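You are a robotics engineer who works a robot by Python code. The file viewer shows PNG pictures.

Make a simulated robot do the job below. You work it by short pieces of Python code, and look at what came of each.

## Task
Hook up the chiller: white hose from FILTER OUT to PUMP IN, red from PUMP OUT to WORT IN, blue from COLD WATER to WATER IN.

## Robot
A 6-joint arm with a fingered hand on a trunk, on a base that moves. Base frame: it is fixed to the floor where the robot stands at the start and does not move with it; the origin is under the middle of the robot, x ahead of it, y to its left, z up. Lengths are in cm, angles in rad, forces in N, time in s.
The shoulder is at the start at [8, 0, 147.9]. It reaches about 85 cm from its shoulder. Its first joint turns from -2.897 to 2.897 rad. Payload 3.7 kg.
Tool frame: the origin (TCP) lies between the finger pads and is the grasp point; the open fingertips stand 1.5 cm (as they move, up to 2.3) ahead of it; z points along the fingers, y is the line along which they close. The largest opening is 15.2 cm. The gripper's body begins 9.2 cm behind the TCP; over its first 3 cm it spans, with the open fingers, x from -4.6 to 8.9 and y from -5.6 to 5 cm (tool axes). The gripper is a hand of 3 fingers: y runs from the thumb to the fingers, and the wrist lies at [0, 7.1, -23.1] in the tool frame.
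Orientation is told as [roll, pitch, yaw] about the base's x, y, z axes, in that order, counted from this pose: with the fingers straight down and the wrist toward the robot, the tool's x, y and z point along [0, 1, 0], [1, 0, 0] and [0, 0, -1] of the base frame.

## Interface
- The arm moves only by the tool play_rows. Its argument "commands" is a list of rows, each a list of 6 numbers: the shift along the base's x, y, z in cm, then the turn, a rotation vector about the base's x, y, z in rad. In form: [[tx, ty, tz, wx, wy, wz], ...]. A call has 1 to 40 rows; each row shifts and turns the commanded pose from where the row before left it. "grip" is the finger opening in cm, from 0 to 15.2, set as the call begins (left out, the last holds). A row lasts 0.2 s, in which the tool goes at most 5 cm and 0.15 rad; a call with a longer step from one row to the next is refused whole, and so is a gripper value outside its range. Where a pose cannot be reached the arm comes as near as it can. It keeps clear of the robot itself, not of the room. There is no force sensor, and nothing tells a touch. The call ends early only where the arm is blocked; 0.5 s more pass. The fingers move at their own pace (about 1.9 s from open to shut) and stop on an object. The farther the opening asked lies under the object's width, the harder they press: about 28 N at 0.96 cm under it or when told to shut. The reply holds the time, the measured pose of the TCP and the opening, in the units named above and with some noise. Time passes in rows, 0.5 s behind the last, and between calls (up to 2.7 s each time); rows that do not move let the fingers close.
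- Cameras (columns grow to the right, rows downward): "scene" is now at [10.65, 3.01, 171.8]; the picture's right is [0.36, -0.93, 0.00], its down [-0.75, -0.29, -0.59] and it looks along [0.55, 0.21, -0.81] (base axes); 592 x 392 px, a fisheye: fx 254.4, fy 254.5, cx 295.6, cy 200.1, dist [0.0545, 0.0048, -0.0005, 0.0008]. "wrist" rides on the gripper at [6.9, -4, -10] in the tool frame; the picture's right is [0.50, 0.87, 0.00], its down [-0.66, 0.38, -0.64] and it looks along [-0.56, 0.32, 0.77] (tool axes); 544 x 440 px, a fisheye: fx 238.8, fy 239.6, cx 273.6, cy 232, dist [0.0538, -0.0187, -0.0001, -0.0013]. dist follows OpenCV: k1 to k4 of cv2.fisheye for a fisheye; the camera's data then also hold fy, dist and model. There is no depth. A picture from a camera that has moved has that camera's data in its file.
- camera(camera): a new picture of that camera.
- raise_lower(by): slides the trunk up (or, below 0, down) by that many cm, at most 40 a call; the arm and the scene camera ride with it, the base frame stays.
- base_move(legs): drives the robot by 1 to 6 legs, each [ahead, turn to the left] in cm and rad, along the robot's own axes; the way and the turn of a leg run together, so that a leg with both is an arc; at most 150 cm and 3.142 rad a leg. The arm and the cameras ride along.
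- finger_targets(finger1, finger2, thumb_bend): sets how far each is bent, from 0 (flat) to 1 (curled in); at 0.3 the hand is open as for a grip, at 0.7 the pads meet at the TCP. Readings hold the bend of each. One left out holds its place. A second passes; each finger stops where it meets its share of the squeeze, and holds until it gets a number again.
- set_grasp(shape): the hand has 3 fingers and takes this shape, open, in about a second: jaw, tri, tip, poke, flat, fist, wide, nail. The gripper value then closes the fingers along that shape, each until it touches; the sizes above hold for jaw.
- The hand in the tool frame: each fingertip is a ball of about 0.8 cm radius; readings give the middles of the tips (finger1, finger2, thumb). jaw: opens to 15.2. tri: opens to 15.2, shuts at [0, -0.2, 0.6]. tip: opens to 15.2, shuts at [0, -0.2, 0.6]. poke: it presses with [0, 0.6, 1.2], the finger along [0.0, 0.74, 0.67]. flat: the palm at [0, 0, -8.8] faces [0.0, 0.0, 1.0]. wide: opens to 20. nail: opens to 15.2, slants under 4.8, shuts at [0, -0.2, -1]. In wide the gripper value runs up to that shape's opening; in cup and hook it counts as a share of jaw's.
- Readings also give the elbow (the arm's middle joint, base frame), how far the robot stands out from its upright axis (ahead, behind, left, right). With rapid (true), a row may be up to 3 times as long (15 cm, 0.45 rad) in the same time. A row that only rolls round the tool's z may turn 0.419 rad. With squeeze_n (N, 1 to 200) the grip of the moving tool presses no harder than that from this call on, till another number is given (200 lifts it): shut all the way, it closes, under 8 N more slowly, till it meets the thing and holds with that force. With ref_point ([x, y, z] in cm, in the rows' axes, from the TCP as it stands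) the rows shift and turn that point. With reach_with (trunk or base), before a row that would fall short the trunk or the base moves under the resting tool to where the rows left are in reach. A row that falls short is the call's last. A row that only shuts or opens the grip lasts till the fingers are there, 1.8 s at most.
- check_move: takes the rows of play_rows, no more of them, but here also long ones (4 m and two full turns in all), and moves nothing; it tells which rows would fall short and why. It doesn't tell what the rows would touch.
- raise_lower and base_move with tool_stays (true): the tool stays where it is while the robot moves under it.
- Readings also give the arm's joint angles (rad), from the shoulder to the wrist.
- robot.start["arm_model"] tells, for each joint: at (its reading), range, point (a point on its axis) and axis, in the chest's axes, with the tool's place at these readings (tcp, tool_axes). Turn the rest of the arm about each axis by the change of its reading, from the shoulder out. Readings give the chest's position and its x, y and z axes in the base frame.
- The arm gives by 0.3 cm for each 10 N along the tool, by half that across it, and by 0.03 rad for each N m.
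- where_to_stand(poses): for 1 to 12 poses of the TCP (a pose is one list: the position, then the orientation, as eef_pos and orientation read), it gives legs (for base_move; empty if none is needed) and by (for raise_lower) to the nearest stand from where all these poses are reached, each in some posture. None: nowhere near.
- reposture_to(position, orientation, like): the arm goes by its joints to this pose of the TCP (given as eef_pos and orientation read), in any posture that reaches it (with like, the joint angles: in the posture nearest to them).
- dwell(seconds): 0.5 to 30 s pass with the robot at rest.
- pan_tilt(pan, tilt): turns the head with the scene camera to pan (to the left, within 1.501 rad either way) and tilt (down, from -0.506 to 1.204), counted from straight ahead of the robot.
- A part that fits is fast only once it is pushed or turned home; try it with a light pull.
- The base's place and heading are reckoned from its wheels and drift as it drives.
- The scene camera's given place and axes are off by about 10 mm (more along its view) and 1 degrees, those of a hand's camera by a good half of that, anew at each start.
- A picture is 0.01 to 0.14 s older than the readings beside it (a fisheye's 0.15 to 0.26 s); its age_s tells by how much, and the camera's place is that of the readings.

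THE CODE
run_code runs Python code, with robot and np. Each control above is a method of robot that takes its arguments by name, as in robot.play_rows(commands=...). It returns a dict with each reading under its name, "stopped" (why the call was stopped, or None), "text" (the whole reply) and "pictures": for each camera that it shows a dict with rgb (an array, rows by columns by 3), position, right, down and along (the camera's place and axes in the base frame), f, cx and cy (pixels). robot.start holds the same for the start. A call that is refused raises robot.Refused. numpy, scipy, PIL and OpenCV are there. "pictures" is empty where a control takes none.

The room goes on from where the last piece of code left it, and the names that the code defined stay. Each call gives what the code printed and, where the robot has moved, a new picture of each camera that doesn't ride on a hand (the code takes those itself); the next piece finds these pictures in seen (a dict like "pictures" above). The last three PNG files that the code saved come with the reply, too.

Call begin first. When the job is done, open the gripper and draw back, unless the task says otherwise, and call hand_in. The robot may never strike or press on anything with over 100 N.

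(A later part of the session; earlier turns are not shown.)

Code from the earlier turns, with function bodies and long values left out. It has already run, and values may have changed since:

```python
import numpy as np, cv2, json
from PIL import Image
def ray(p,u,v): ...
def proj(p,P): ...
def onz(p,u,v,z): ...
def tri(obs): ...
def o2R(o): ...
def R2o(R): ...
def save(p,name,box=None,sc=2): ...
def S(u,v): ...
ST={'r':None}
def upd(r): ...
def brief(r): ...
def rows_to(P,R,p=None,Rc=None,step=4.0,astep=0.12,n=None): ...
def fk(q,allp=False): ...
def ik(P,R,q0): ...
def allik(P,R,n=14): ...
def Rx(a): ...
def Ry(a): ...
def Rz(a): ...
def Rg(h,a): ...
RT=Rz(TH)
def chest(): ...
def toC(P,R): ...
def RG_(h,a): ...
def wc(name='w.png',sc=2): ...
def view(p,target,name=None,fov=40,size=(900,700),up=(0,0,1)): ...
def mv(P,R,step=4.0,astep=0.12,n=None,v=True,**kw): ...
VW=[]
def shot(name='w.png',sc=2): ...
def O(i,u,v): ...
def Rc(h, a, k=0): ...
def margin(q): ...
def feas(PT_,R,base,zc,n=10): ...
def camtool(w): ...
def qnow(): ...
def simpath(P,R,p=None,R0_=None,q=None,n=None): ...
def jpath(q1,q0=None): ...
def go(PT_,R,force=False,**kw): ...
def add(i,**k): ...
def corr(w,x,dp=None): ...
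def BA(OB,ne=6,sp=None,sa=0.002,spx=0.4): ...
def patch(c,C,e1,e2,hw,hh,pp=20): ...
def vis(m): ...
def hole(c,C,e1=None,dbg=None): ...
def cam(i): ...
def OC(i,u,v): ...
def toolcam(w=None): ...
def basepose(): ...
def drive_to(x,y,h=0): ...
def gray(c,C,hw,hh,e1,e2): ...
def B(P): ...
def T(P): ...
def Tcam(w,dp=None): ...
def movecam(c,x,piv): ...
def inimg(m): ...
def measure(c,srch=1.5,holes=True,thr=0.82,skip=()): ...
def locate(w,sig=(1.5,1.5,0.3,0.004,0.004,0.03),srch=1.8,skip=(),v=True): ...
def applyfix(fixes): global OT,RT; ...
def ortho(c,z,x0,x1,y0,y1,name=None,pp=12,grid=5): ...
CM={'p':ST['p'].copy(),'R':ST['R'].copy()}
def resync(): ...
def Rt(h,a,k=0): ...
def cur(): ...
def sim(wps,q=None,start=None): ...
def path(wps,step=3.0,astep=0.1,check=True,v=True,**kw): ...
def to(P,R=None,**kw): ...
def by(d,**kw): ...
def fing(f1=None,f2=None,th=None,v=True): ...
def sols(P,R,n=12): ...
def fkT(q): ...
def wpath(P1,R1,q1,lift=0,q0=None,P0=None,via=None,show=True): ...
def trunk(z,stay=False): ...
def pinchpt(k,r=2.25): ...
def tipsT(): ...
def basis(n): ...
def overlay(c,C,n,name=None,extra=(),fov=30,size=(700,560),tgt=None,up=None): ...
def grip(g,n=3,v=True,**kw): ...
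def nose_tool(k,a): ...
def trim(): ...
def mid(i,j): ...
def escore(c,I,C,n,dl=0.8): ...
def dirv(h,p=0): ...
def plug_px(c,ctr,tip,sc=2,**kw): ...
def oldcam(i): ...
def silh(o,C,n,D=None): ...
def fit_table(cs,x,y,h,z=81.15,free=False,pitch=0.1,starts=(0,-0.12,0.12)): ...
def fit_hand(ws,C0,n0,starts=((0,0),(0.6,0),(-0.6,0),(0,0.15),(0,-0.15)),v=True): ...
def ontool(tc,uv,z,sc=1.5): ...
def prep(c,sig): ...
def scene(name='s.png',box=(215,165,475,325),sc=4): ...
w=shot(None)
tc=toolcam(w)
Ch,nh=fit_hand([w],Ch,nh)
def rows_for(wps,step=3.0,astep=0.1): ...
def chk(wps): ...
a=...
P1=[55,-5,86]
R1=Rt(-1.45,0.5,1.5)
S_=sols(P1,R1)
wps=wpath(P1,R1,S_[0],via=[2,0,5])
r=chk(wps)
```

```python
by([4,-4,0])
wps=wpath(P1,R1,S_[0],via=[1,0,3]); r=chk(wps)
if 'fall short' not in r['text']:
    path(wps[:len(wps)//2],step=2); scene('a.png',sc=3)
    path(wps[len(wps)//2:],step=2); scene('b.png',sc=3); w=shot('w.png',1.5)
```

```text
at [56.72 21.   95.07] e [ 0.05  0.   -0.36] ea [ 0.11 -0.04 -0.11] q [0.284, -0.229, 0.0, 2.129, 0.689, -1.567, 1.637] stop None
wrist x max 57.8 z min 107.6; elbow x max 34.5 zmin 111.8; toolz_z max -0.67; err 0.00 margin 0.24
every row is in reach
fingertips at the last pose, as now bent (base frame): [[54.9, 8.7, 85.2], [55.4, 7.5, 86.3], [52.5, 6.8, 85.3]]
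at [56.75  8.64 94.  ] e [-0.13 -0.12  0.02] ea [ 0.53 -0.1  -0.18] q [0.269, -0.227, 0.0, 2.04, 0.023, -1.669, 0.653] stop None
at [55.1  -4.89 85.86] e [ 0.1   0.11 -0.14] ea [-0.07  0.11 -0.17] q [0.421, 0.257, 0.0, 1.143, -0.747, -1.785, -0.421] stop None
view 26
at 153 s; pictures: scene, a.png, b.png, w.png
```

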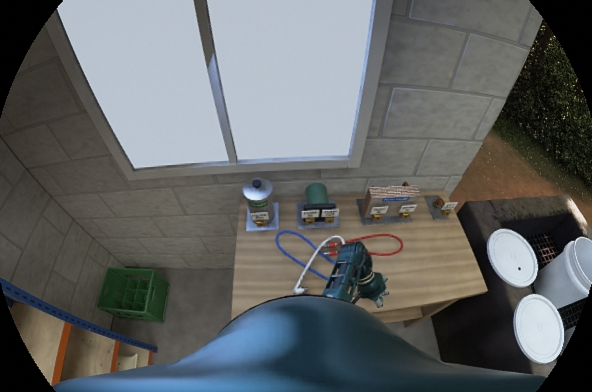

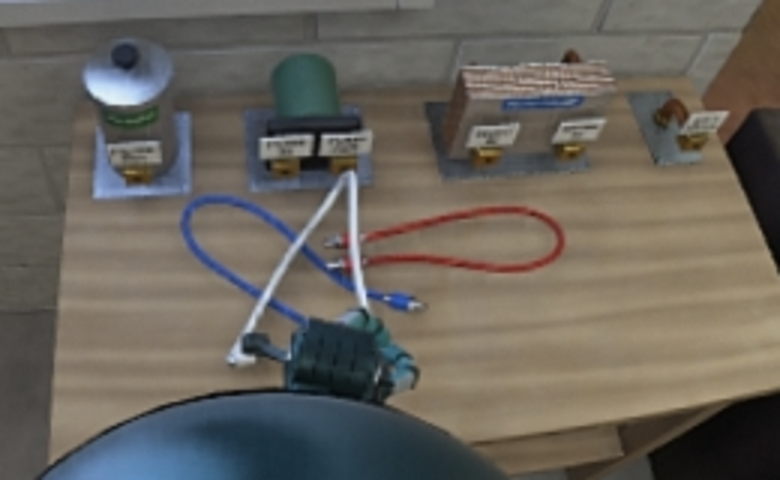

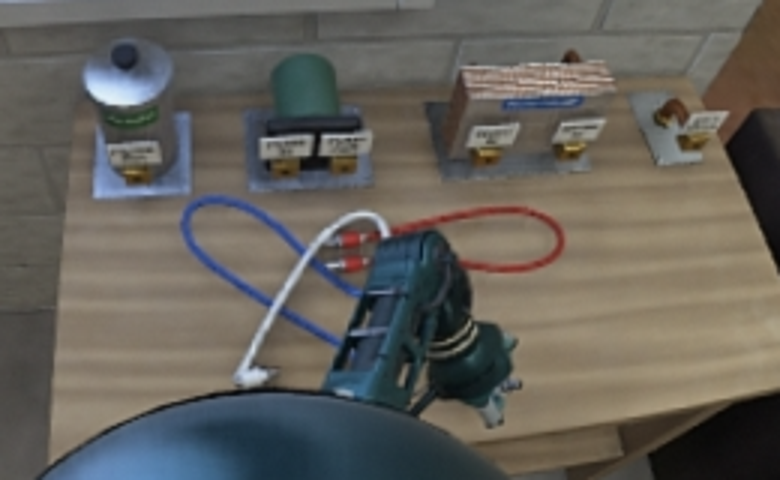

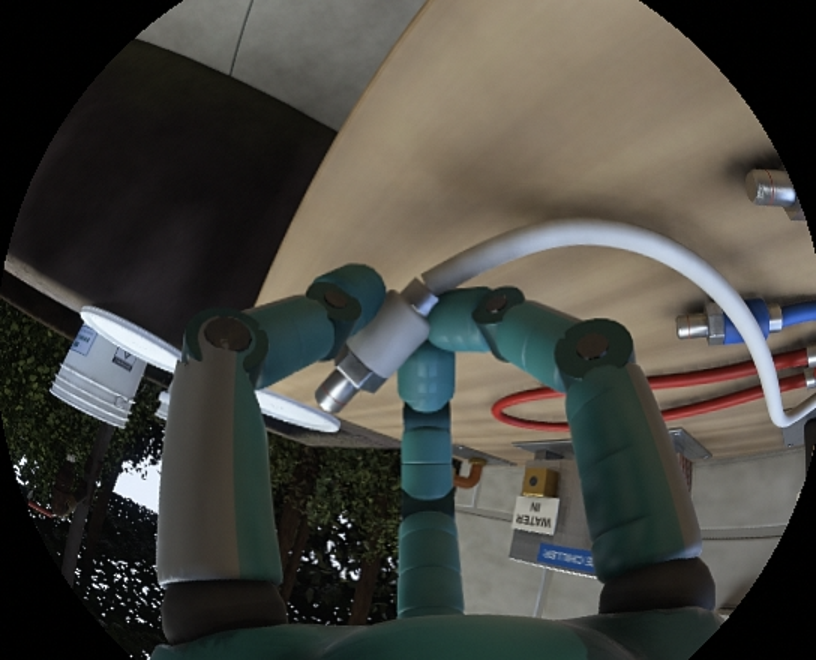

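```python
P1=[58,0,103]; R1=Rt(-1.0,0.35,1.5)
for P_,R_ in (([58,0,103],Rt(-1.0,0.35,1.5)),([60,0,100],Rt(-0.8,0.5,1.5)),([60,0,105],Rt(-0.5,0.6,1.5)),([62,4,108],Rt(-0.3,0.7,1.4))): print(sols(P_,R_))
```

```text
[]
[array([ 0.3 ,  0.09,  0.  ,  1.92, -0.86, -1.8 , -1.24])]
[array([ 0.39, -0.  ,  0.  ,  2.18, -0.73, -1.61, -1.54])]
[array([ 0.33, -0.08,  0.  ,  2.32, -0.64, -1.44, -1.68])]
at 153 s; pictures: none, as the robot has not moved
```

```python
wps=[(np.array([56,-3,93.]),Rt(-1.15,0.55,1.5)),(np.array([58,0,100.]),Rt(-0.8,0.55,1.5)),(np.array([60,0,106.]),Rt(-0.5,0.6,1.5))]
print(sim(wps)); r=chk(wps)
if 'fall short' not in r['text']:
    path(wps,step=2); robot.dwell(seconds=1); scene('b.png',box=(215,165,475,345),sc=4); w=shot('w.png',1.5); print(ST['r']['fingertips'])
```

```text
(array([ 0.39,  0.01,  0.  ,  2.21, -0.73, -1.64, -1.57]), {'maxstep': 0.12, 'err': 0.0, 'margin': 0.2})
every row is in reach
fingertips at the last pose, as now bent (base frame): [[58.0, 14.5, 105.3], [59.0, 14.2, 106.2], [58.1, 11.5, 105.3]]
at [ 60.1    0.13 105.95] e [ 0.1   0.13 -0.05] ea [ 0.03  0.05 -0.06] q [0.379, 0.016, 0.0, 2.204, -0.74, -1.646, -1.56] stop None
view 27
[[0.82, 0.43, 0.28], [-0.72, 0.41, 0.01], [-0.03, -2.49, 0.72]]
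at 158 s; pictures: scene, b.png, w.png
```

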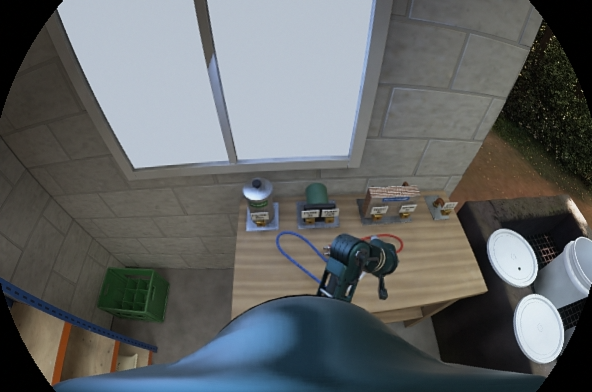

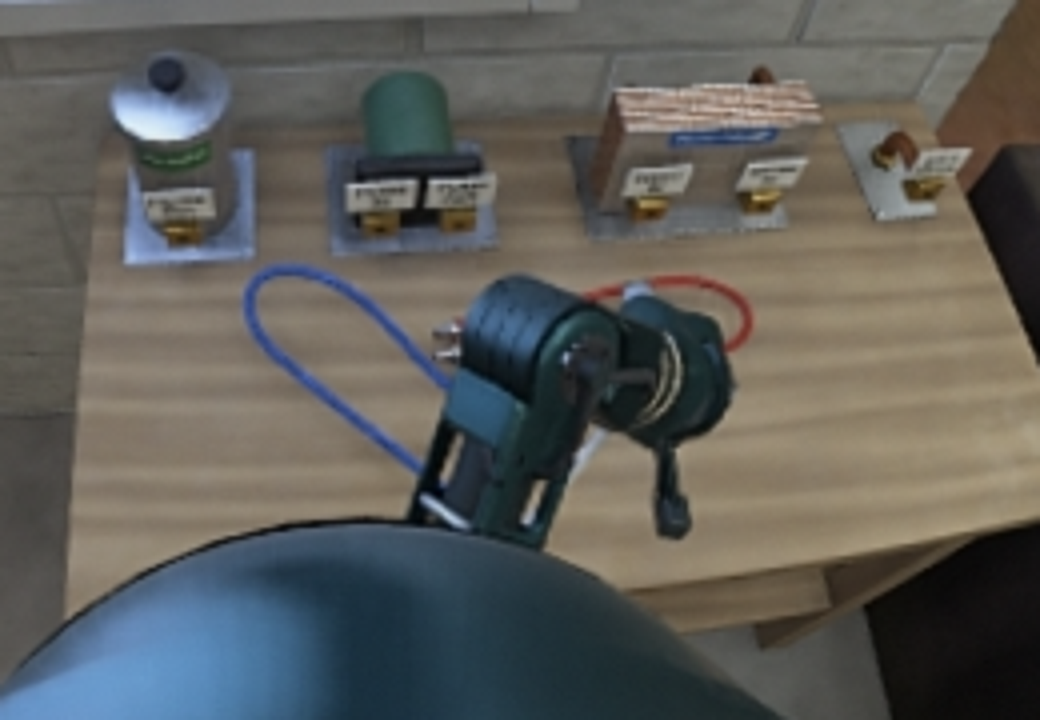

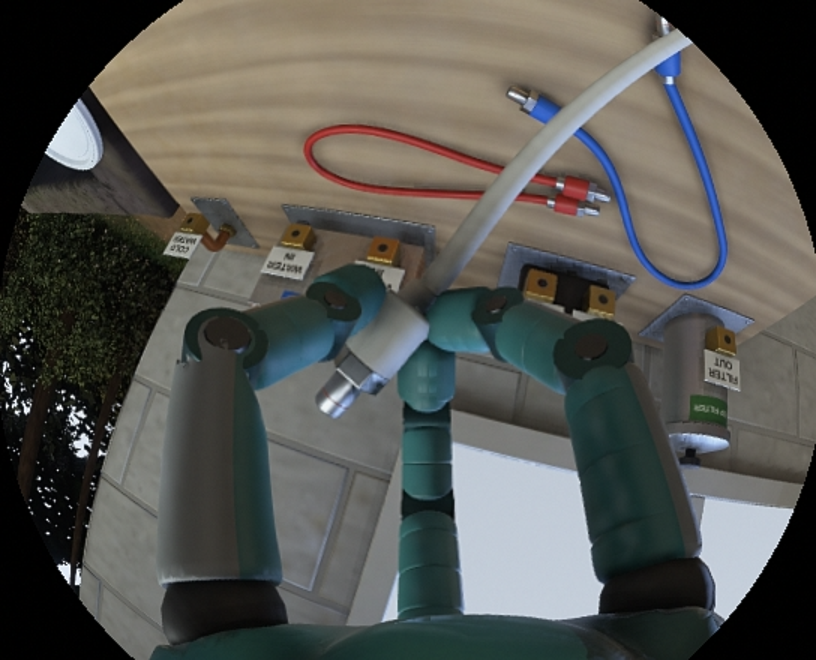

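```python
wps=[(np.array([68,8,107.]),Rt(-0.3,0.6,1.5)),(np.array([73,30,107.]),Rt(0,0.7,1.4))]
print(sim(wps)); r=chk(wps)
if 'fall short' not in r['text']:
    path(wps,step=2); robot.dwell(seconds=1); scene('b.png',box=(195,165,455,345),sc=4); w=shot('w.png',1.5); print(ST['r']['fingertips'])
```

```text
(array([-0.46,  0.16,  0.  ,  1.98, -0.94, -1.66, -1.33]), {'maxstep': 0.06, 'err': 0.0, 'margin': 0.32})
every row is in reach
fingertips at the last pose, as now bent (base frame): [[63.6, 46.4, 106.1], [64.3, 46.7, 107.2], [65.2, 43.9, 106.5]]
at [ 73.15  30.01 106.94] e [ 0.15  0.01 -0.06] ea [ 0.13  0.08 -0.13] q [-0.463, 0.162, 0.0, 1.977, -0.937, -1.658, -1.326] stop None
view 28
[[0.68, 0.42, 0.2], [-0.72, 0.4, -0.02], [-0.03, -2.49, 0.72]]
at 167 s; pictures: scene, b.png, w.png
```

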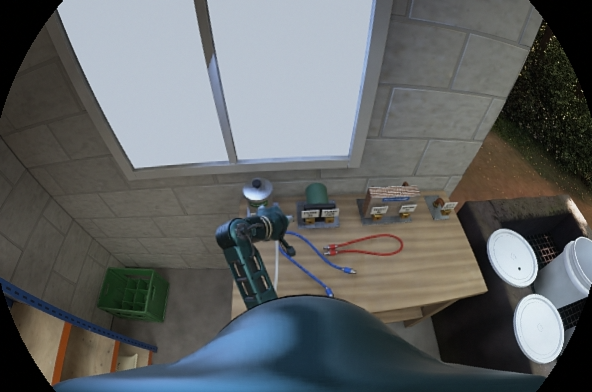

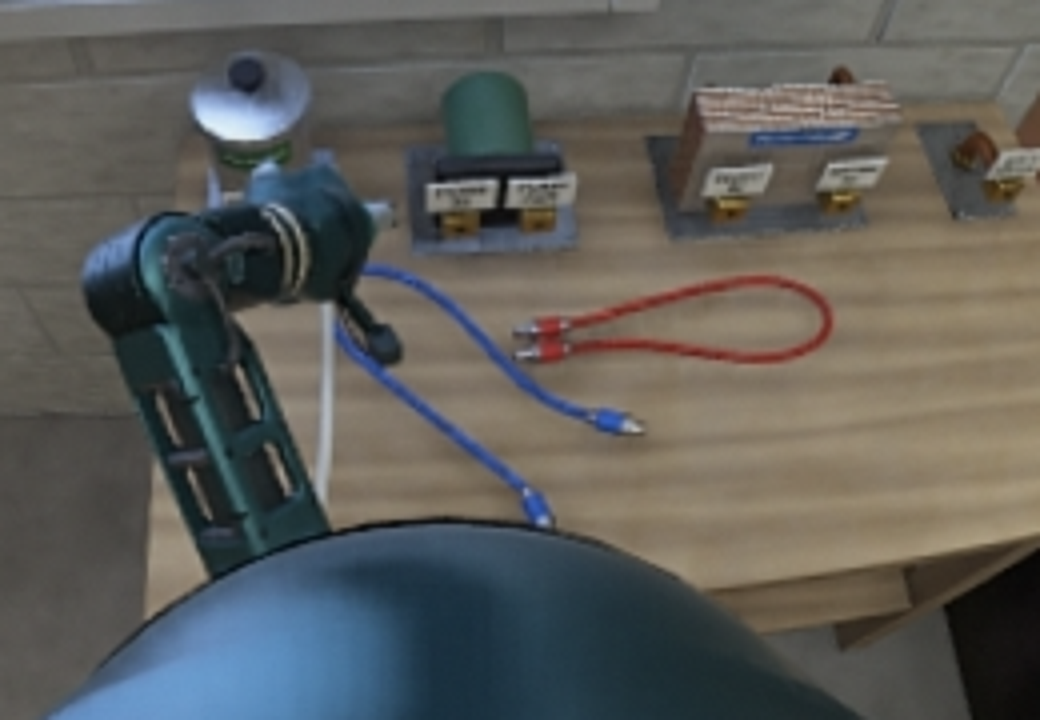

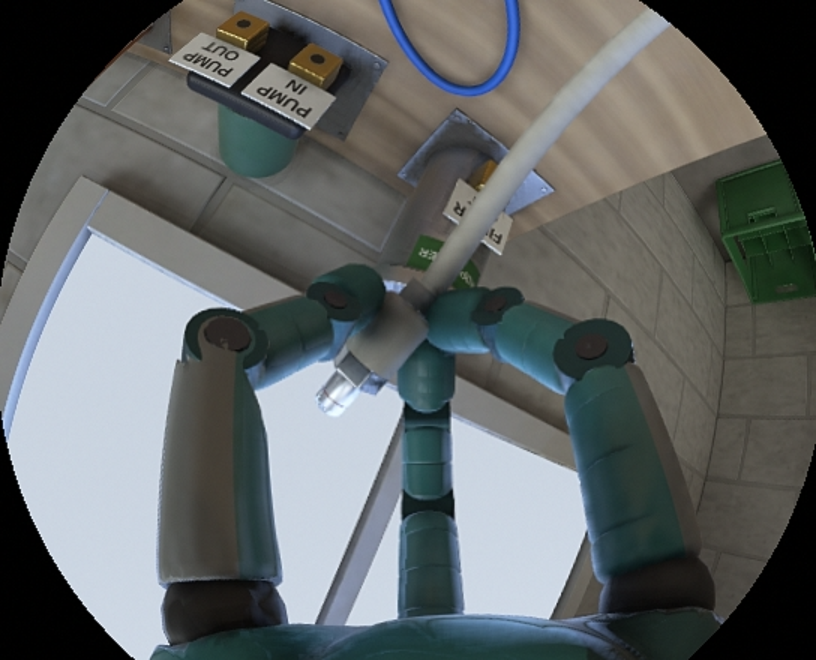

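```python
r=upd(robot.base_move(legs=[[-16,0]],tool_stays=True)); print(r['stopped'],basepose(),T(ST['p']),r['joint angles']); resync()
scene('b.png',box=(195,165,455,345),sc=4);
```

```text
None [ 3.51 25.02 -0.04] [ 73.14  29.97 106.9 ] [-0.312, 0.581, 0.0, 1.3, -0.876, -1.393, -1.208]
at 171 s; pictures: scene, b.png
```

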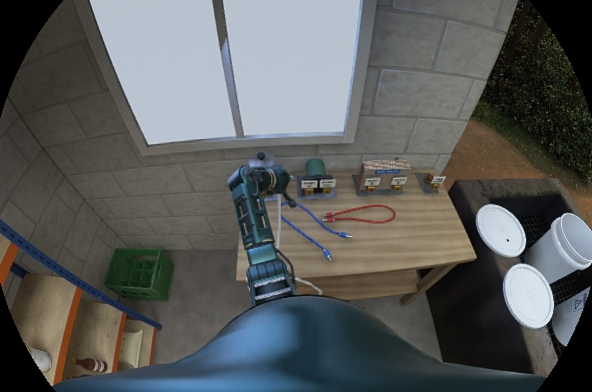

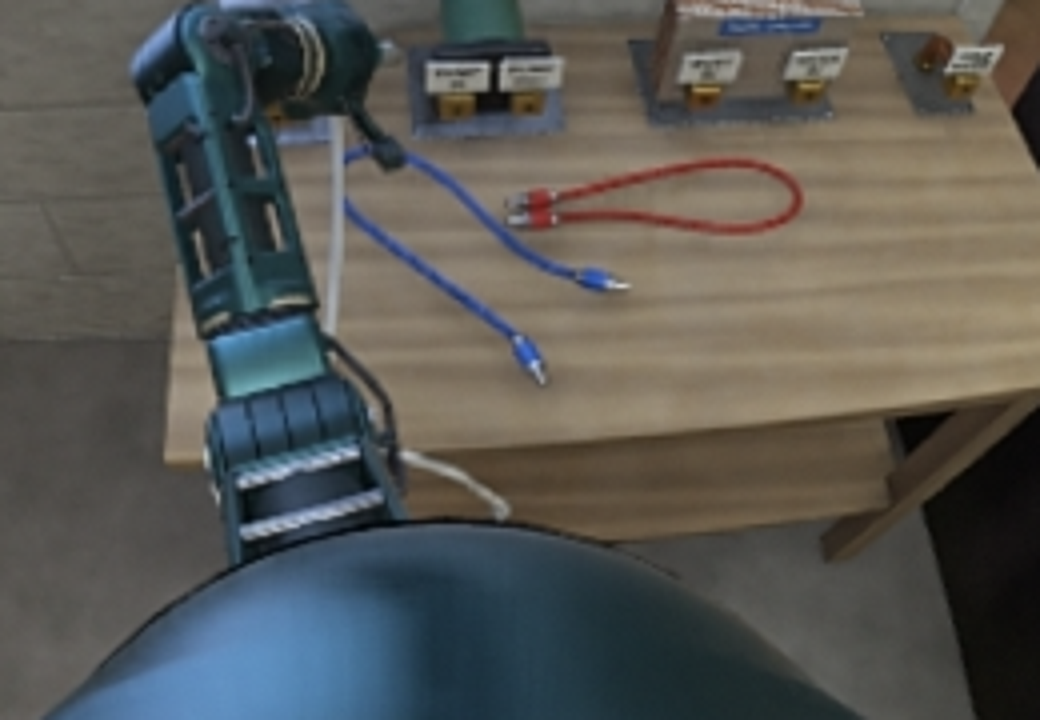

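```python
wps=[(np.array([70,28,120.]),Rt(-0.1,0.75,1.5)),(np.array([66,24,135.]),Rt(-0.2,0.9,1.5))]
print(sim(wps)); r=chk(wps)
if 'fall short' not in r['text']:
    path(wps,step=2); robot.dwell(seconds=2); scene('b.png',box=(195,125,455,345),sc=3.5); w=shot('w.png',1.5); print(ST['r']['fingertips'])
```

```text
(array([-0.31,  0.83,  0.  ,  1.98, -1.13, -1.95, -1.71]), {'maxstep': 0.08, 'err': 0.0, 'margin': 0.06})
every row is in reach
fingertips at the last pose, as now bent (base frame): [[58.3, 39.0, 134.3], [59.0, 39.1, 135.5], [59.2, 36.2, 134.5]]
at [ 66.1   23.95 135.08] e [ 0.1  -0.05  0.08] ea [ 0.1   0.21 -0.17] q [-0.304, 0.834, 0.0, 1.981, -1.131, -1.95, -1.709] stop None
view 29
[[0.68, 0.42, 0.2], [-0.52, 0.35, 0.01], [-0.03, -2.49, 0.72]]
at 178 s; pictures: scene, b.png, w.png
```

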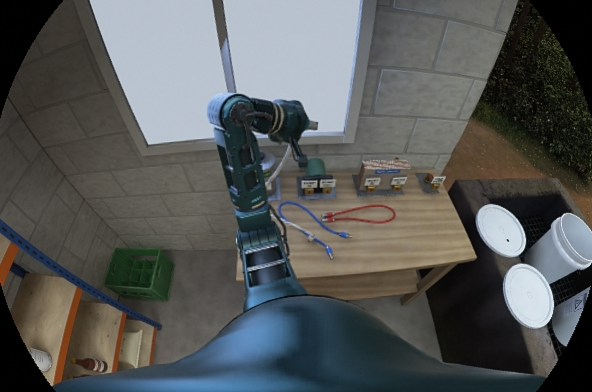

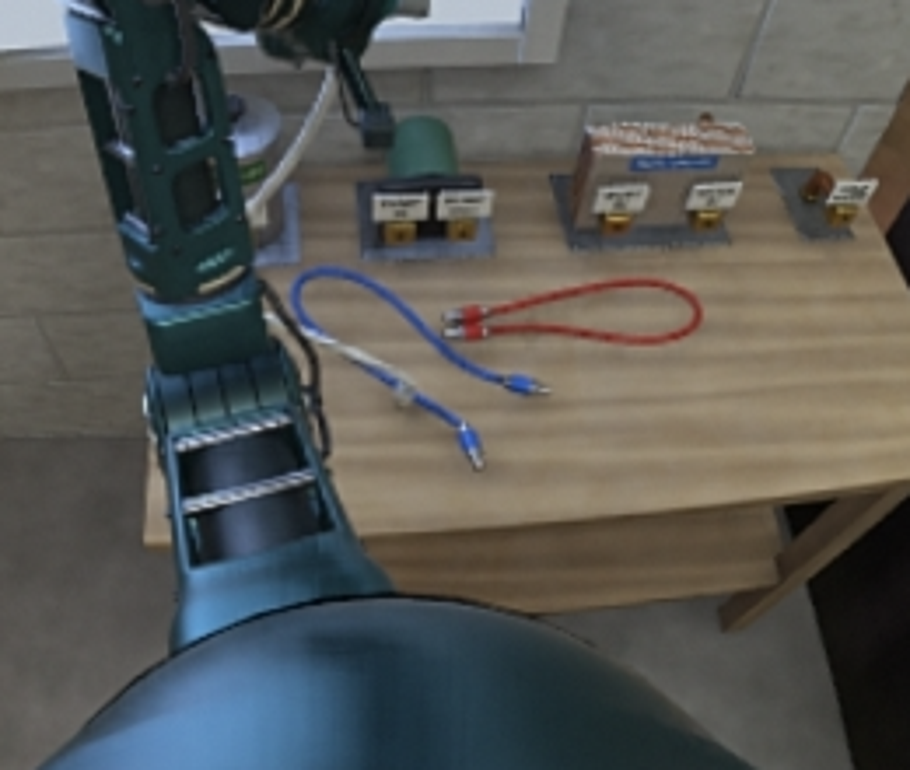

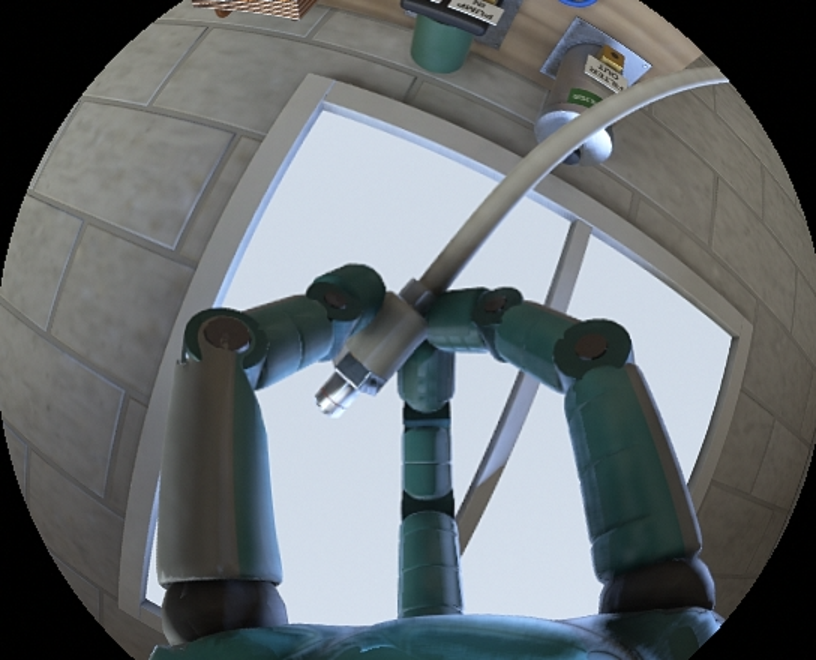

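```python
def Tsc(p):
    c=dict(p); c['position']=T(p['position'])
    for k in('right','down','along'): c[k]=RT.T@np.array(p[k])
    return c
sA=Tsc(scene('a.png',box=(255,200,355,280),sc=6)); pA=cur()[0]
wps=[(np.array([64,-6,135.]),cur()[1])]
print(sim(wps)); r=chk(wps)
if 'fall short' not in r['text']:
    path(wps,step=1.5); robot.dwell(seconds=3); sB=Tsc(scene('b.png',box=(255,100,485,320),sc=4)); pB=cur()[0]
```

```text
(array([ 0.46,  0.86,  0.  ,  1.9 , -0.45, -1.72, -1.86]), {'maxstep': 0.05, 'err': 0.0, 'margin': 0.06})
every row is in reach
fingertips at the last pose, as now bent (base frame): [[63.3, 9.3, 134.3], [64.0, 9.4, 135.5], [64.3, 6.5, 134.6]]
at [ 64.02  -6.08 135.06] e [ 0.02 -0.08  0.06] ea [ 0.1   0.21 -0.06] q [0.461, 0.862, 0.0, 1.894, -0.449, -1.726, -1.859] stop None
at 185 s; pictures: scene, a.png, b.png
```

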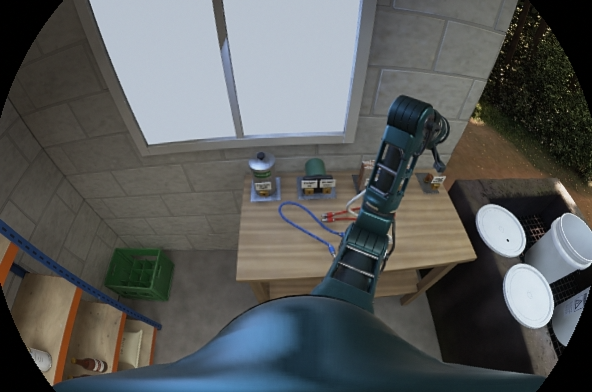

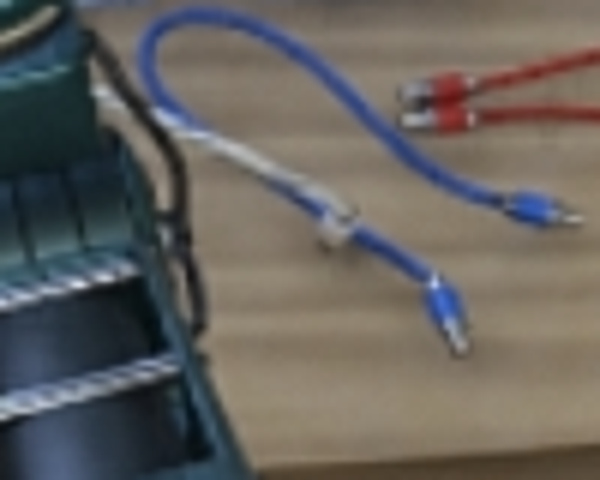

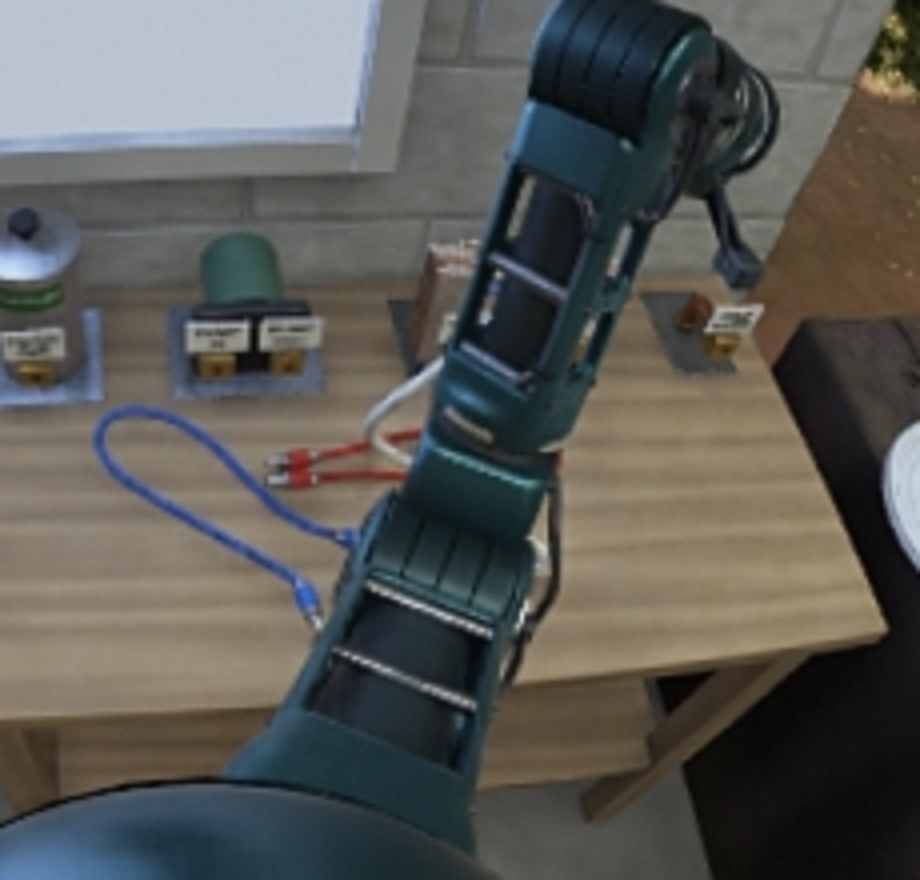

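```python
def sh(c,d): c=dict(c); c['position']=c['position']+d; return c
X,e_=tri([(sh(sA,pB-pA),311.0,237.8),(sB,390,240)]); print(X,e_)
X2,e_=tri([(sh(sA,pB-pA),313.0,235.0),(sB,390,236.5)]); print(X2,e_)
for nm,uv in dict(bluebot=(255+443/6,200+305/6),bluebot_tip=(255+462/6,200+352/6),bluetop=(255+537/6,200+210/6),edge=(255+300/6,200+470/6),redtip=(255+400/6,200+120/6)).items(): print(nm,onz(sA,*uv,81 if nm!='edge' else 80))
print(onz(sB,255+35/4,100+376/4,85.5),onz(sB,255+217/4,100+368/4,85.5))
```

```text
[ 58.84 -13.53  89.46] [[-0.1, 1.4], [0.0, -1.3]]
[ 60.95 -14.55  88.07] [[-0.0, 1.0], [0.0, -0.9]]
bluebot [59.92  9.05 81.  ]
bluebot_tip [56.45  8.24 81.  ]
bluetop [66.68  1.68 81.  ]
edge [49.46 19.16 80.  ]
redtip [74.64 10.26 81.  ]
[86.52 34.58 85.5 ] [86.59 14.7  85.5 ]
at 185 s; pictures: none, as the robot has not moved
```

```python
R=cur()[1]
wps=[(np.array([63,-4,127.]),R),(np.array([61,8,115.]),Rt(-0.1,0.8,1.5)),(np.array([60,18,107.]),Rt(0.1,0.7,1.5))]
print(sim(wps)); r=chk(wps)
if 'fall short' not in r['text']:
    path(wps,step=1.2); scene('b.png',box=(215,140,475,320),sc=4)
```

```text
(array([-0.02,  0.17,  0.  ,  1.99, -0.62, -1.41, -1.58]), {'maxstep': 0.06, 'err': 0.0, 'margin': 0.31})
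every row is in reach
fingertips at the last pose, as now bent (base frame): [[53.6, 31.6, 106.4], [54.3, 31.9, 107.5], [55.3, 29.2, 106.5]]
at [ 60.02  17.92 107.18] e [ 0.02 -0.08  0.18] ea [-0.01  0.06  0.06] q [-0.014, 0.168, 0.0, 1.997, -0.611, -1.421, -1.597] stop None
at 192 s; pictures: scene, b.png
```

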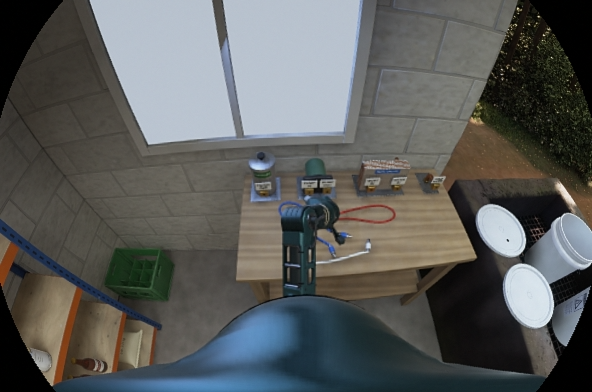

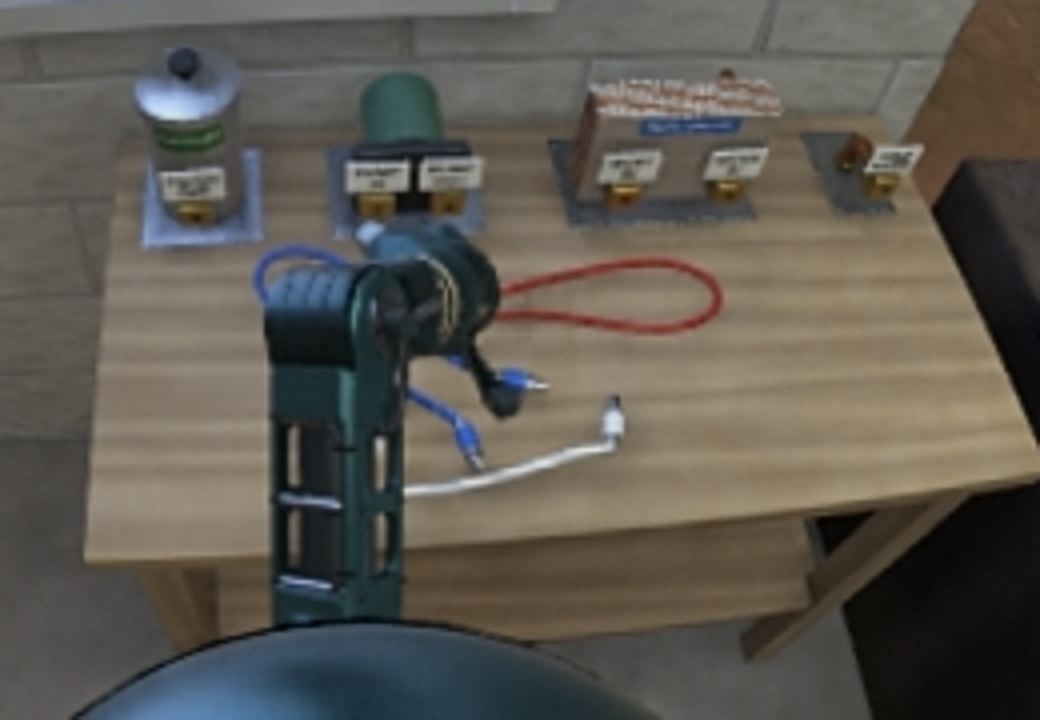

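```python
to([64,26,99],Rt(0.2,0.65,1.5),step=1.5)
r=upd(robot.base_move(legs=[[15,0]],tool_stays=True)); print(r['stopped'],basepose(),T(ST['p']),r['joint angles']); resync()
trunk(138,stay=True)
wps=[(np.array([68,34,90.]),Rt(0.35,0.62,1.5)),(np.array([71,38,83.]),Rt(0.45,0.6,1.5))]
print(sim(wps)); r=chk(wps)
if 'fall short' not in r['text']:
    path(wps,step=1.2); scene('b.png',box=(215,160,475,320),sc=4); w=shot('w.png',1.5); print(tipsT())
```

```text
at [63.95 26.01 99.15] e [-0.05  0.01  0.15] ea [ 0.2   0.16 -0.12] q [-0.197, 0.239, 0.0, 1.609, -0.702, -1.258, -1.367] stop None
None [19.05 24.11 -0.04] [64.11 25.98 99.2 ] [-0.325, -0.18, 0.0, 2.101, -0.752, -1.393, -1.321]
chest [12.63, 27.8, 138.26] None [64.16 25.86 99.3 ]
(array([-0.52,  0.09,  0.  ,  1.51, -0.79, -1.16, -1.16]), {'maxstep': 0.11, 'err': 0.0, 'margin': 0.3})
every row is in reach
fingertips at the last pose, as now bent (base frame): [[59.7, 53.4, 82.5], [60.4, 54.0, 83.3], [62.1, 51.6, 82.3]]
at [71.07 37.88 83.02] e [ 0.07 -0.12  0.02] ea [-0.18 -0.15  0.23] q [-0.52, 0.089, 0.0, 1.515, -0.792, -1.157, -1.169] stop None
view 30
[[70.64 38.09 82.62]
 [71.44 38.48 83.33]
 [72.56 35.77 82.34]]
at 207 s; pictures: scene, b.png, w.png
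```

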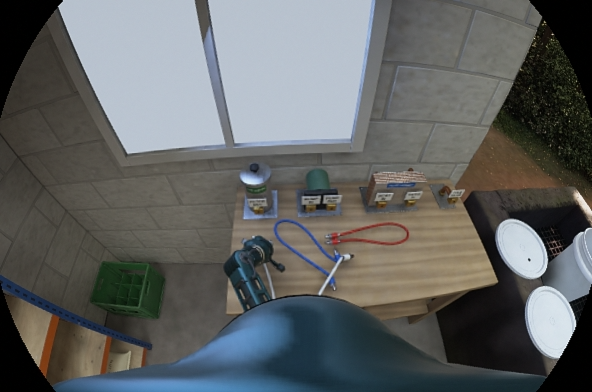

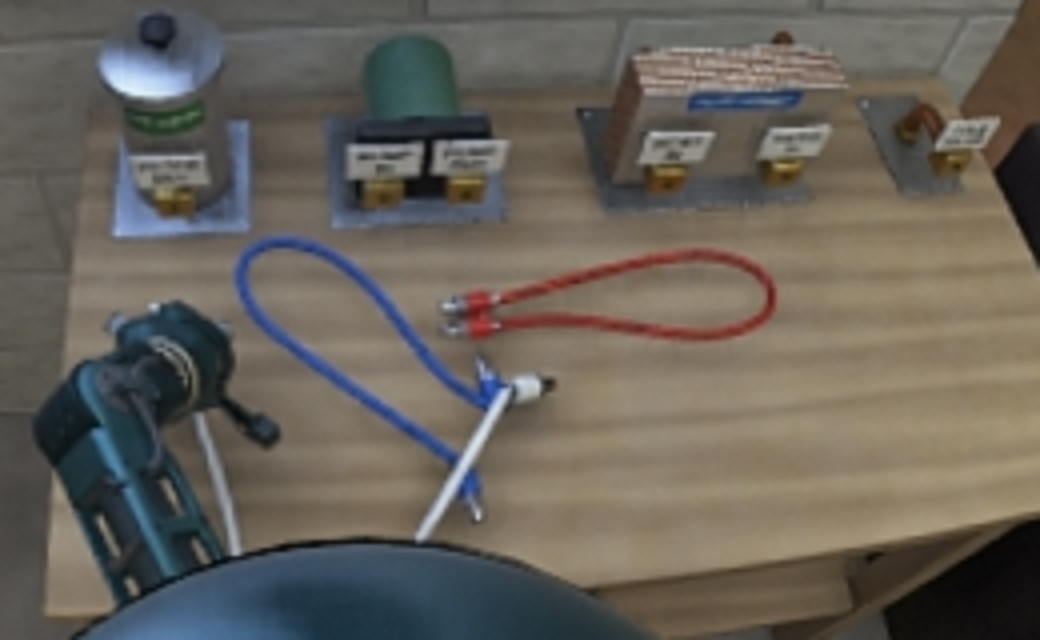

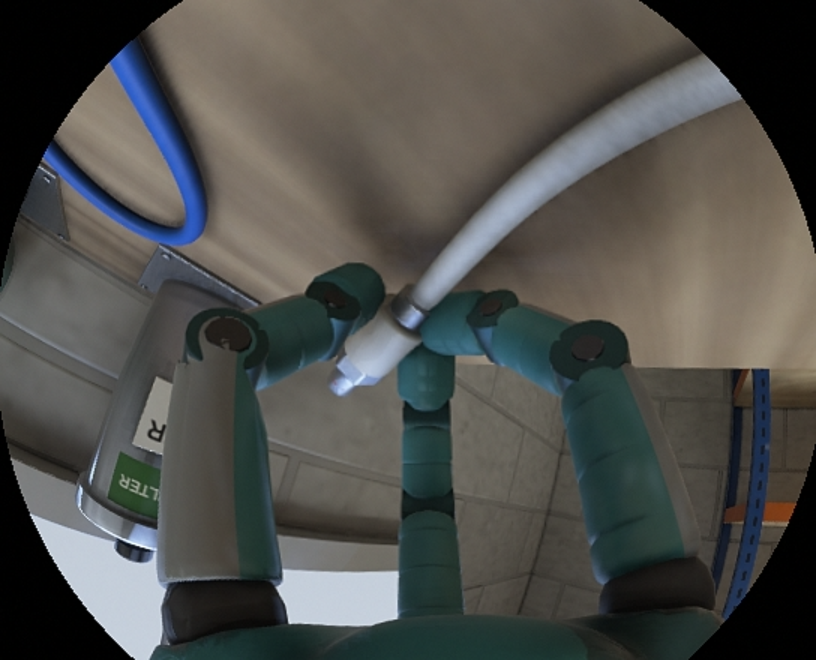

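```python
tc=toolcam(VW[30]); print(ST['r']['fingertips'])
Ch,nh=fit_hand([VW[30]],[-0.8,-0.9,0.6],[-0.9,-0.3,0.2],starts=((0,0),(0.6,0),(-0.6,0),(0,0.3),(0,-0.3)))
p,R=cur(); print('world',p+R@Ch,R@nh)
a=overlay(tc,Ch,nh,fov=36,size=(600,600))
b,_=view(toolcam(VW[28]),[0,-0.8,0.4],None,36,(600,600),-tc['down'])
Image.fromarray(np.hstack([a,b])).save('a.png')
```

```text
[[0.47, 0.38, 0.16], [-0.67, 0.37, 0.08], [0.05, -2.55, 0.8]]
score 0.3677 C [-1.4  -0.93  1.02] n [-0.981, -0.187, -0.041] tip [-4.9  -1.59  0.87]
score 0.3676 C [-1.4  -0.93  1.02] n [-0.982, -0.187, -0.04] tip [-4.9  -1.59  0.88]
score 0.3676 C [-1.4  -0.93  1.02] n [-0.982, -0.187, -0.041] tip [-4.9  -1.59  0.87]
world [72.96 37.92 82.95] [0.79 0.17 0.59]
at 207 s; pictures: a.png
```

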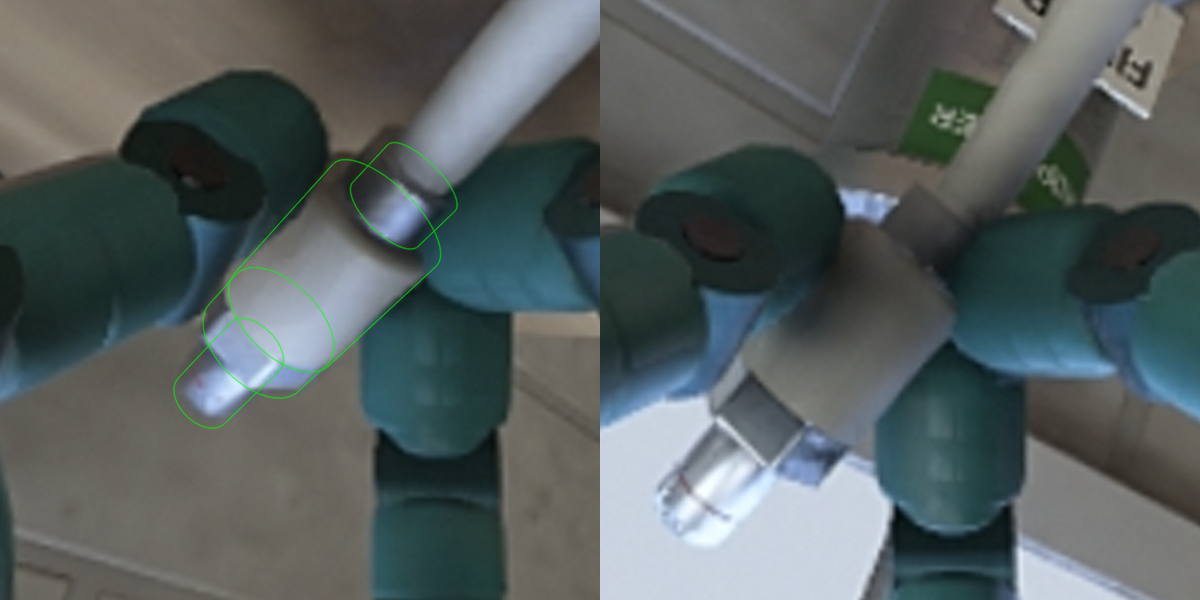

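```python
wps=[(np.array([73,39,83.]),Rt(0.3,0.35,1.5)),(np.array([73,39,82.3]),Rt(0.25,0.2,1.5))]
print(sim(wps)); r=chk(wps)
if 'fall short' not in r['text']:
    path(wps,step=1.0); print(tipsT()); w=shot('a.png',1.2)
    grip(3.4,4); grip(4.6,4); w=shot('b.png',1.2)
    by([0,0,7],step=1.5); w=shot('w.png',1.5)
```

```text
(array([-0.54,  0.49,  0.  ,  1.02, -0.72, -1.53, -1.23]), {'maxstep': 0.12, 'err': 0.0, 'margin': 0.48})
every row is in reach
fingertips at the last pose, as now bent (base frame): [[61.3, 54.8, 81.8], [62.3, 55.4, 82.2], [63.2, 52.5, 81.4]]
at [72.95 38.75 82.27] e [-0.05 -0.25 -0.03] ea [0.15 0.1  0.06] q [-0.531, 0.483, 0.0, 1.035, -0.721, -1.527, -1.234] stop None
[[72.44 39.01 82.02]
 [73.56 39.28 82.4 ]
 [73.69 36.31 81.46]]
view 31
bend [0.64, 0.61, 0.61] tips [[1.97, 1.15, 0.39], [-2.3, 1.33, 0.59], [0.08, -2.26, 0.58]] 3.43
bend [0.58, 0.58, 0.57] tips [[2.66, 1.53, 0.61], [-2.65, 1.53, 0.55], [0.02, -3.1, 0.6]] 4.68
view 32
at [73.06 38.74 89.3 ] e [ 0.06 -0.26 -0.  ] ea [ 0.18 -0.01  0.06] q [-0.527, 0.473, 0.0, 1.321, -0.731, -1.733, -1.417] stop None
view 33
at 215 s; pictures: scene, a.png, b.png, w.png
```

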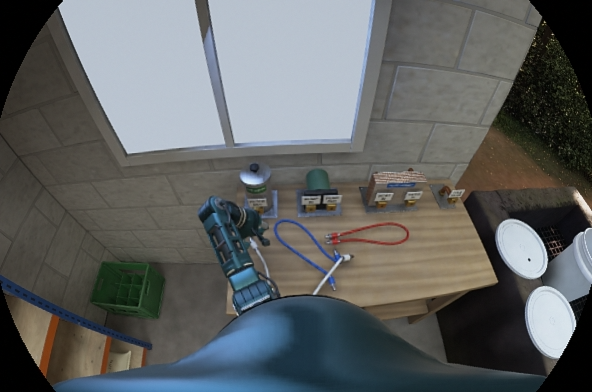

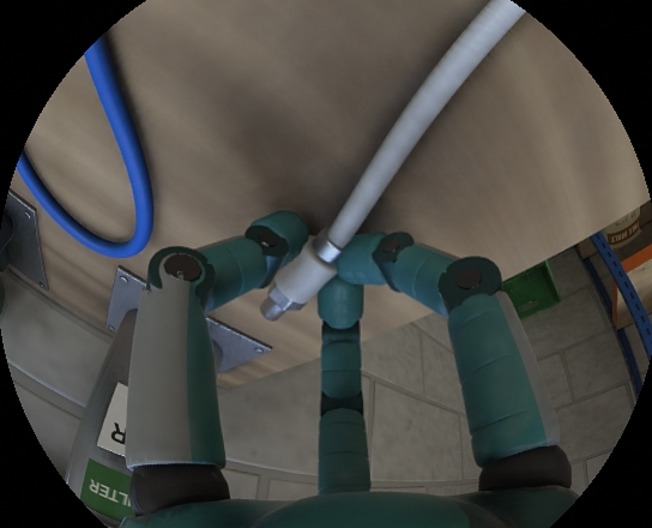

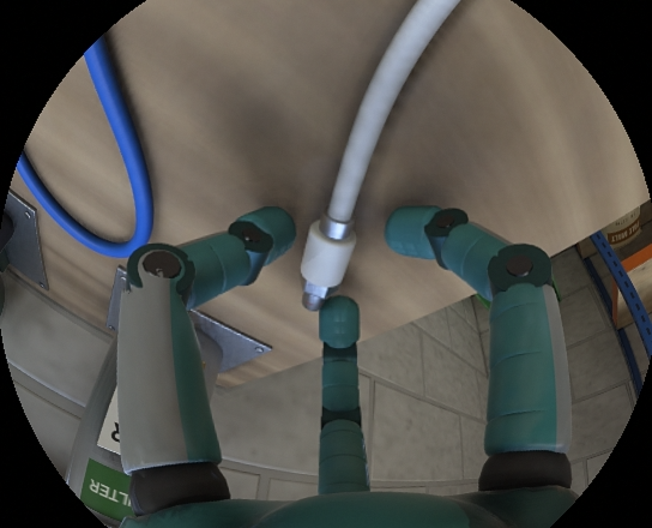

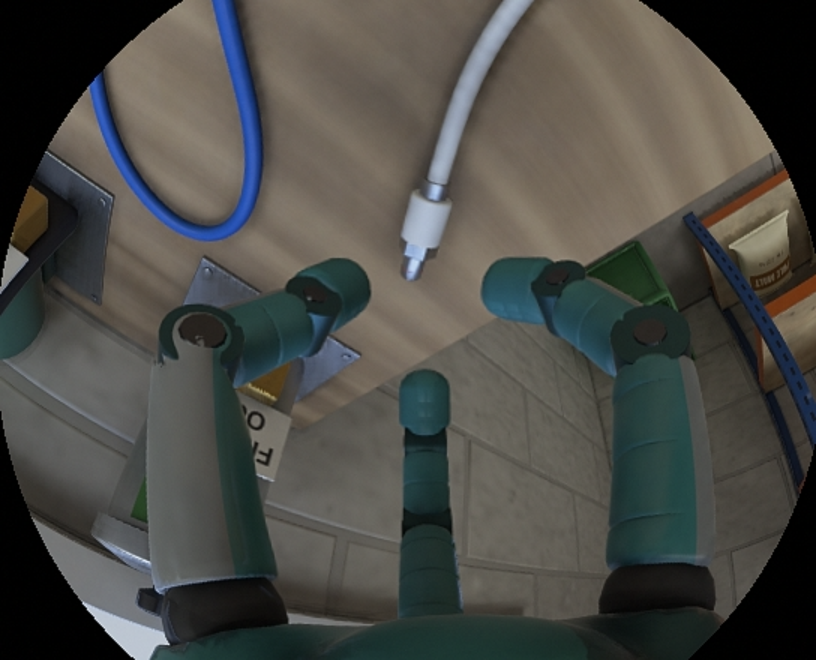

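```python
c=Tcam(VW[33]); CR,nR,hR=plug_px(c,(426,222),(410,276),1.5)
by([-3,-3,4])
P1=np.array([CR[0]-3,CR[1]-3,90]); R1=Rt(hR-0.3,0.85,0); S_=sols(P1,R1); print(S_,qnow())
q1=min(S_,key=lambda q:np.abs(q-qnow()).sum())
wps=wpath(P1,R1,q1); r=chk(wps); print(sim(wps))
if 'fall short' not in r['text']:
    path(wps); w=shot('w.png',1.5); c,f1=locate(w)
```

```text
plug [73.51 38.41 81.15] h 30.6 pitch 5.7 score 0.348
at [70.02 35.93 93.24] e [ 0.02 -0.07 -0.06] ea [ 0.18 -0.01  0.06] q [-0.496, 0.377, 0.0, 1.632, -0.761, -1.871, -1.592] stop None
[array([-0.34, -0.19,  0.  ,  1.73,  1.37,  0.05,  1.77]), array([-0.34, -0.19,  0.  ,  1.73, -1.77, -0.05, -1.37])] [-0.5   0.38  0.    1.63 -0.76 -1.87 -1.59]
wrist x max 60.6 z min 99.9; elbow x max 38.4 zmin 104.2; toolz_z max -0.65; err 0.00 margin 0.26
every row is in reach
fingertips at the last pose, as now bent (base frame): [[60.9, 48.1, 88.3], [58.5, 52.9, 88.3], [62.5, 51.8, 91.8]]
(array([-0.34, -0.19,  0.  ,  1.73, -1.77, -0.05, -1.37]), {'maxstep': 0.07, 'err': 0.0, 'margin': 0.19})
at [70.4  35.1  89.94] e [-0.11 -0.3  -0.06] ea [-0.15  0.14  0.32] q [-0.325, -0.188, 0.0, 1.728, -1.754, -0.037, -1.391] stop None
view 34
locate n 5 rms 0.10 shift [-0.18  0.1  -0.01] deg [-0.02 -0.05 -0.21]
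at 222 s; pictures: scene, w.png
```

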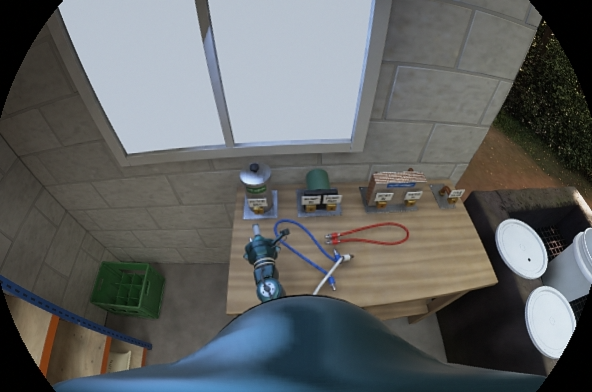

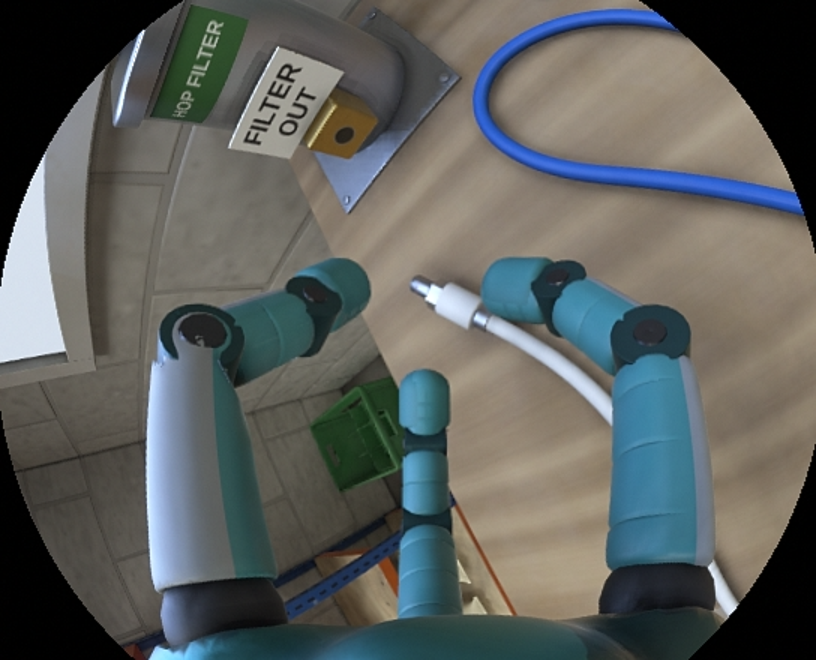

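```python
applyfix([f1]); trim()
cs=[Tcam(VW[33]),Tcam(VW[34])]
CR,nR,hR=fit_table(cs,CR[0],CR[1],hR,free=True)
grip(4.0,3)
def chuckpose(C,h,a,r,zt,s_=-0.5):
    R=Rt(h,a,0); n=dirv(h)
    # pair midpoint when closed (r=1.85) lies at s_ along the plug; tips at height zt for opening r
    P=np.array([C[0],C[1],0])+n*s_-(R@np.array([0,0.92,0.5]))*[1,1,0]
    P[2]=zt-(R@np.array([0,r/2,0.6]))[2]
    return P,R
Pg,Rg_=chuckpose(CR,hR,1.0,2.75,81.0)
wps=[(Pg+[0,0,6],Rg_),(Pg+[0,0,2.5],Rg_)]; print(sim(wps),sim(wps+[(Pg,Rg_)])); r=chk(wps+[(Pg,Rg_)])
print(fkT(sim(wps+[(Pg,Rg_)])[0])[2])
if 'fall short' not in r['text']:
    path(wps,step=1.5,astep=0.05); w=shot('w.png',1.5); print(tipsT())
    c=Tcam(w); C2,n2,h2=fit_table([c],CR[0],CR[1],hR,z=CR[2]); overlay(c,C2,n2,'a.png',fov=40)
```

```text
frame 0.23986011041737418 [ 0.33 -0.35 -0.09]
plug [73.19 38.37 81.35] h 30.7 pitch 8.6 score 0.360
bend [0.6, 0.6, 0.6] tips [[2.49, 1.41, 0.56], [-2.42, 1.4, 0.54], [0.05, -2.78, 0.54]] 4.04
(array([-0.14, -0.01,  0.  ,  1.22, -0.78,  0.66, -2.42]), {'maxstep': 1.03, 'err': 0.0, 'margin': 0.3}) (array([-0.14,  0.04,  0.  ,  1.05, -0.68,  0.75, -2.54]), {'maxstep': 1.03, 'err': 0.0, 'margin': 0.21})
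would fall short: row 1, 2, 3 (row 1: the arm can't take that pose from this posture; short by 4.0 cm and 0.332 rad; another posture of the arm reaches the last pose; with reach_with the robot looks for a place from which the rows are in reach)
fingertips at the last pose, as now bent (base frame): [[63.5, 52.0, 80.8], [60.1, 55.5, 80.8], [63.4, 55.4, 84.4]]
[[ 26.7   24.02 148.1 ]
 [ 26.7   24.02 138.28]
 [ 27.06  24.05 128.04]
 [ 31.41  24.43 104.29]
 [ 37.16  24.93  97.29]
 [ 52.85  26.3   88.99]
 [ 58.82  29.85  89.88]]
at 223 s; pictures: scene
```

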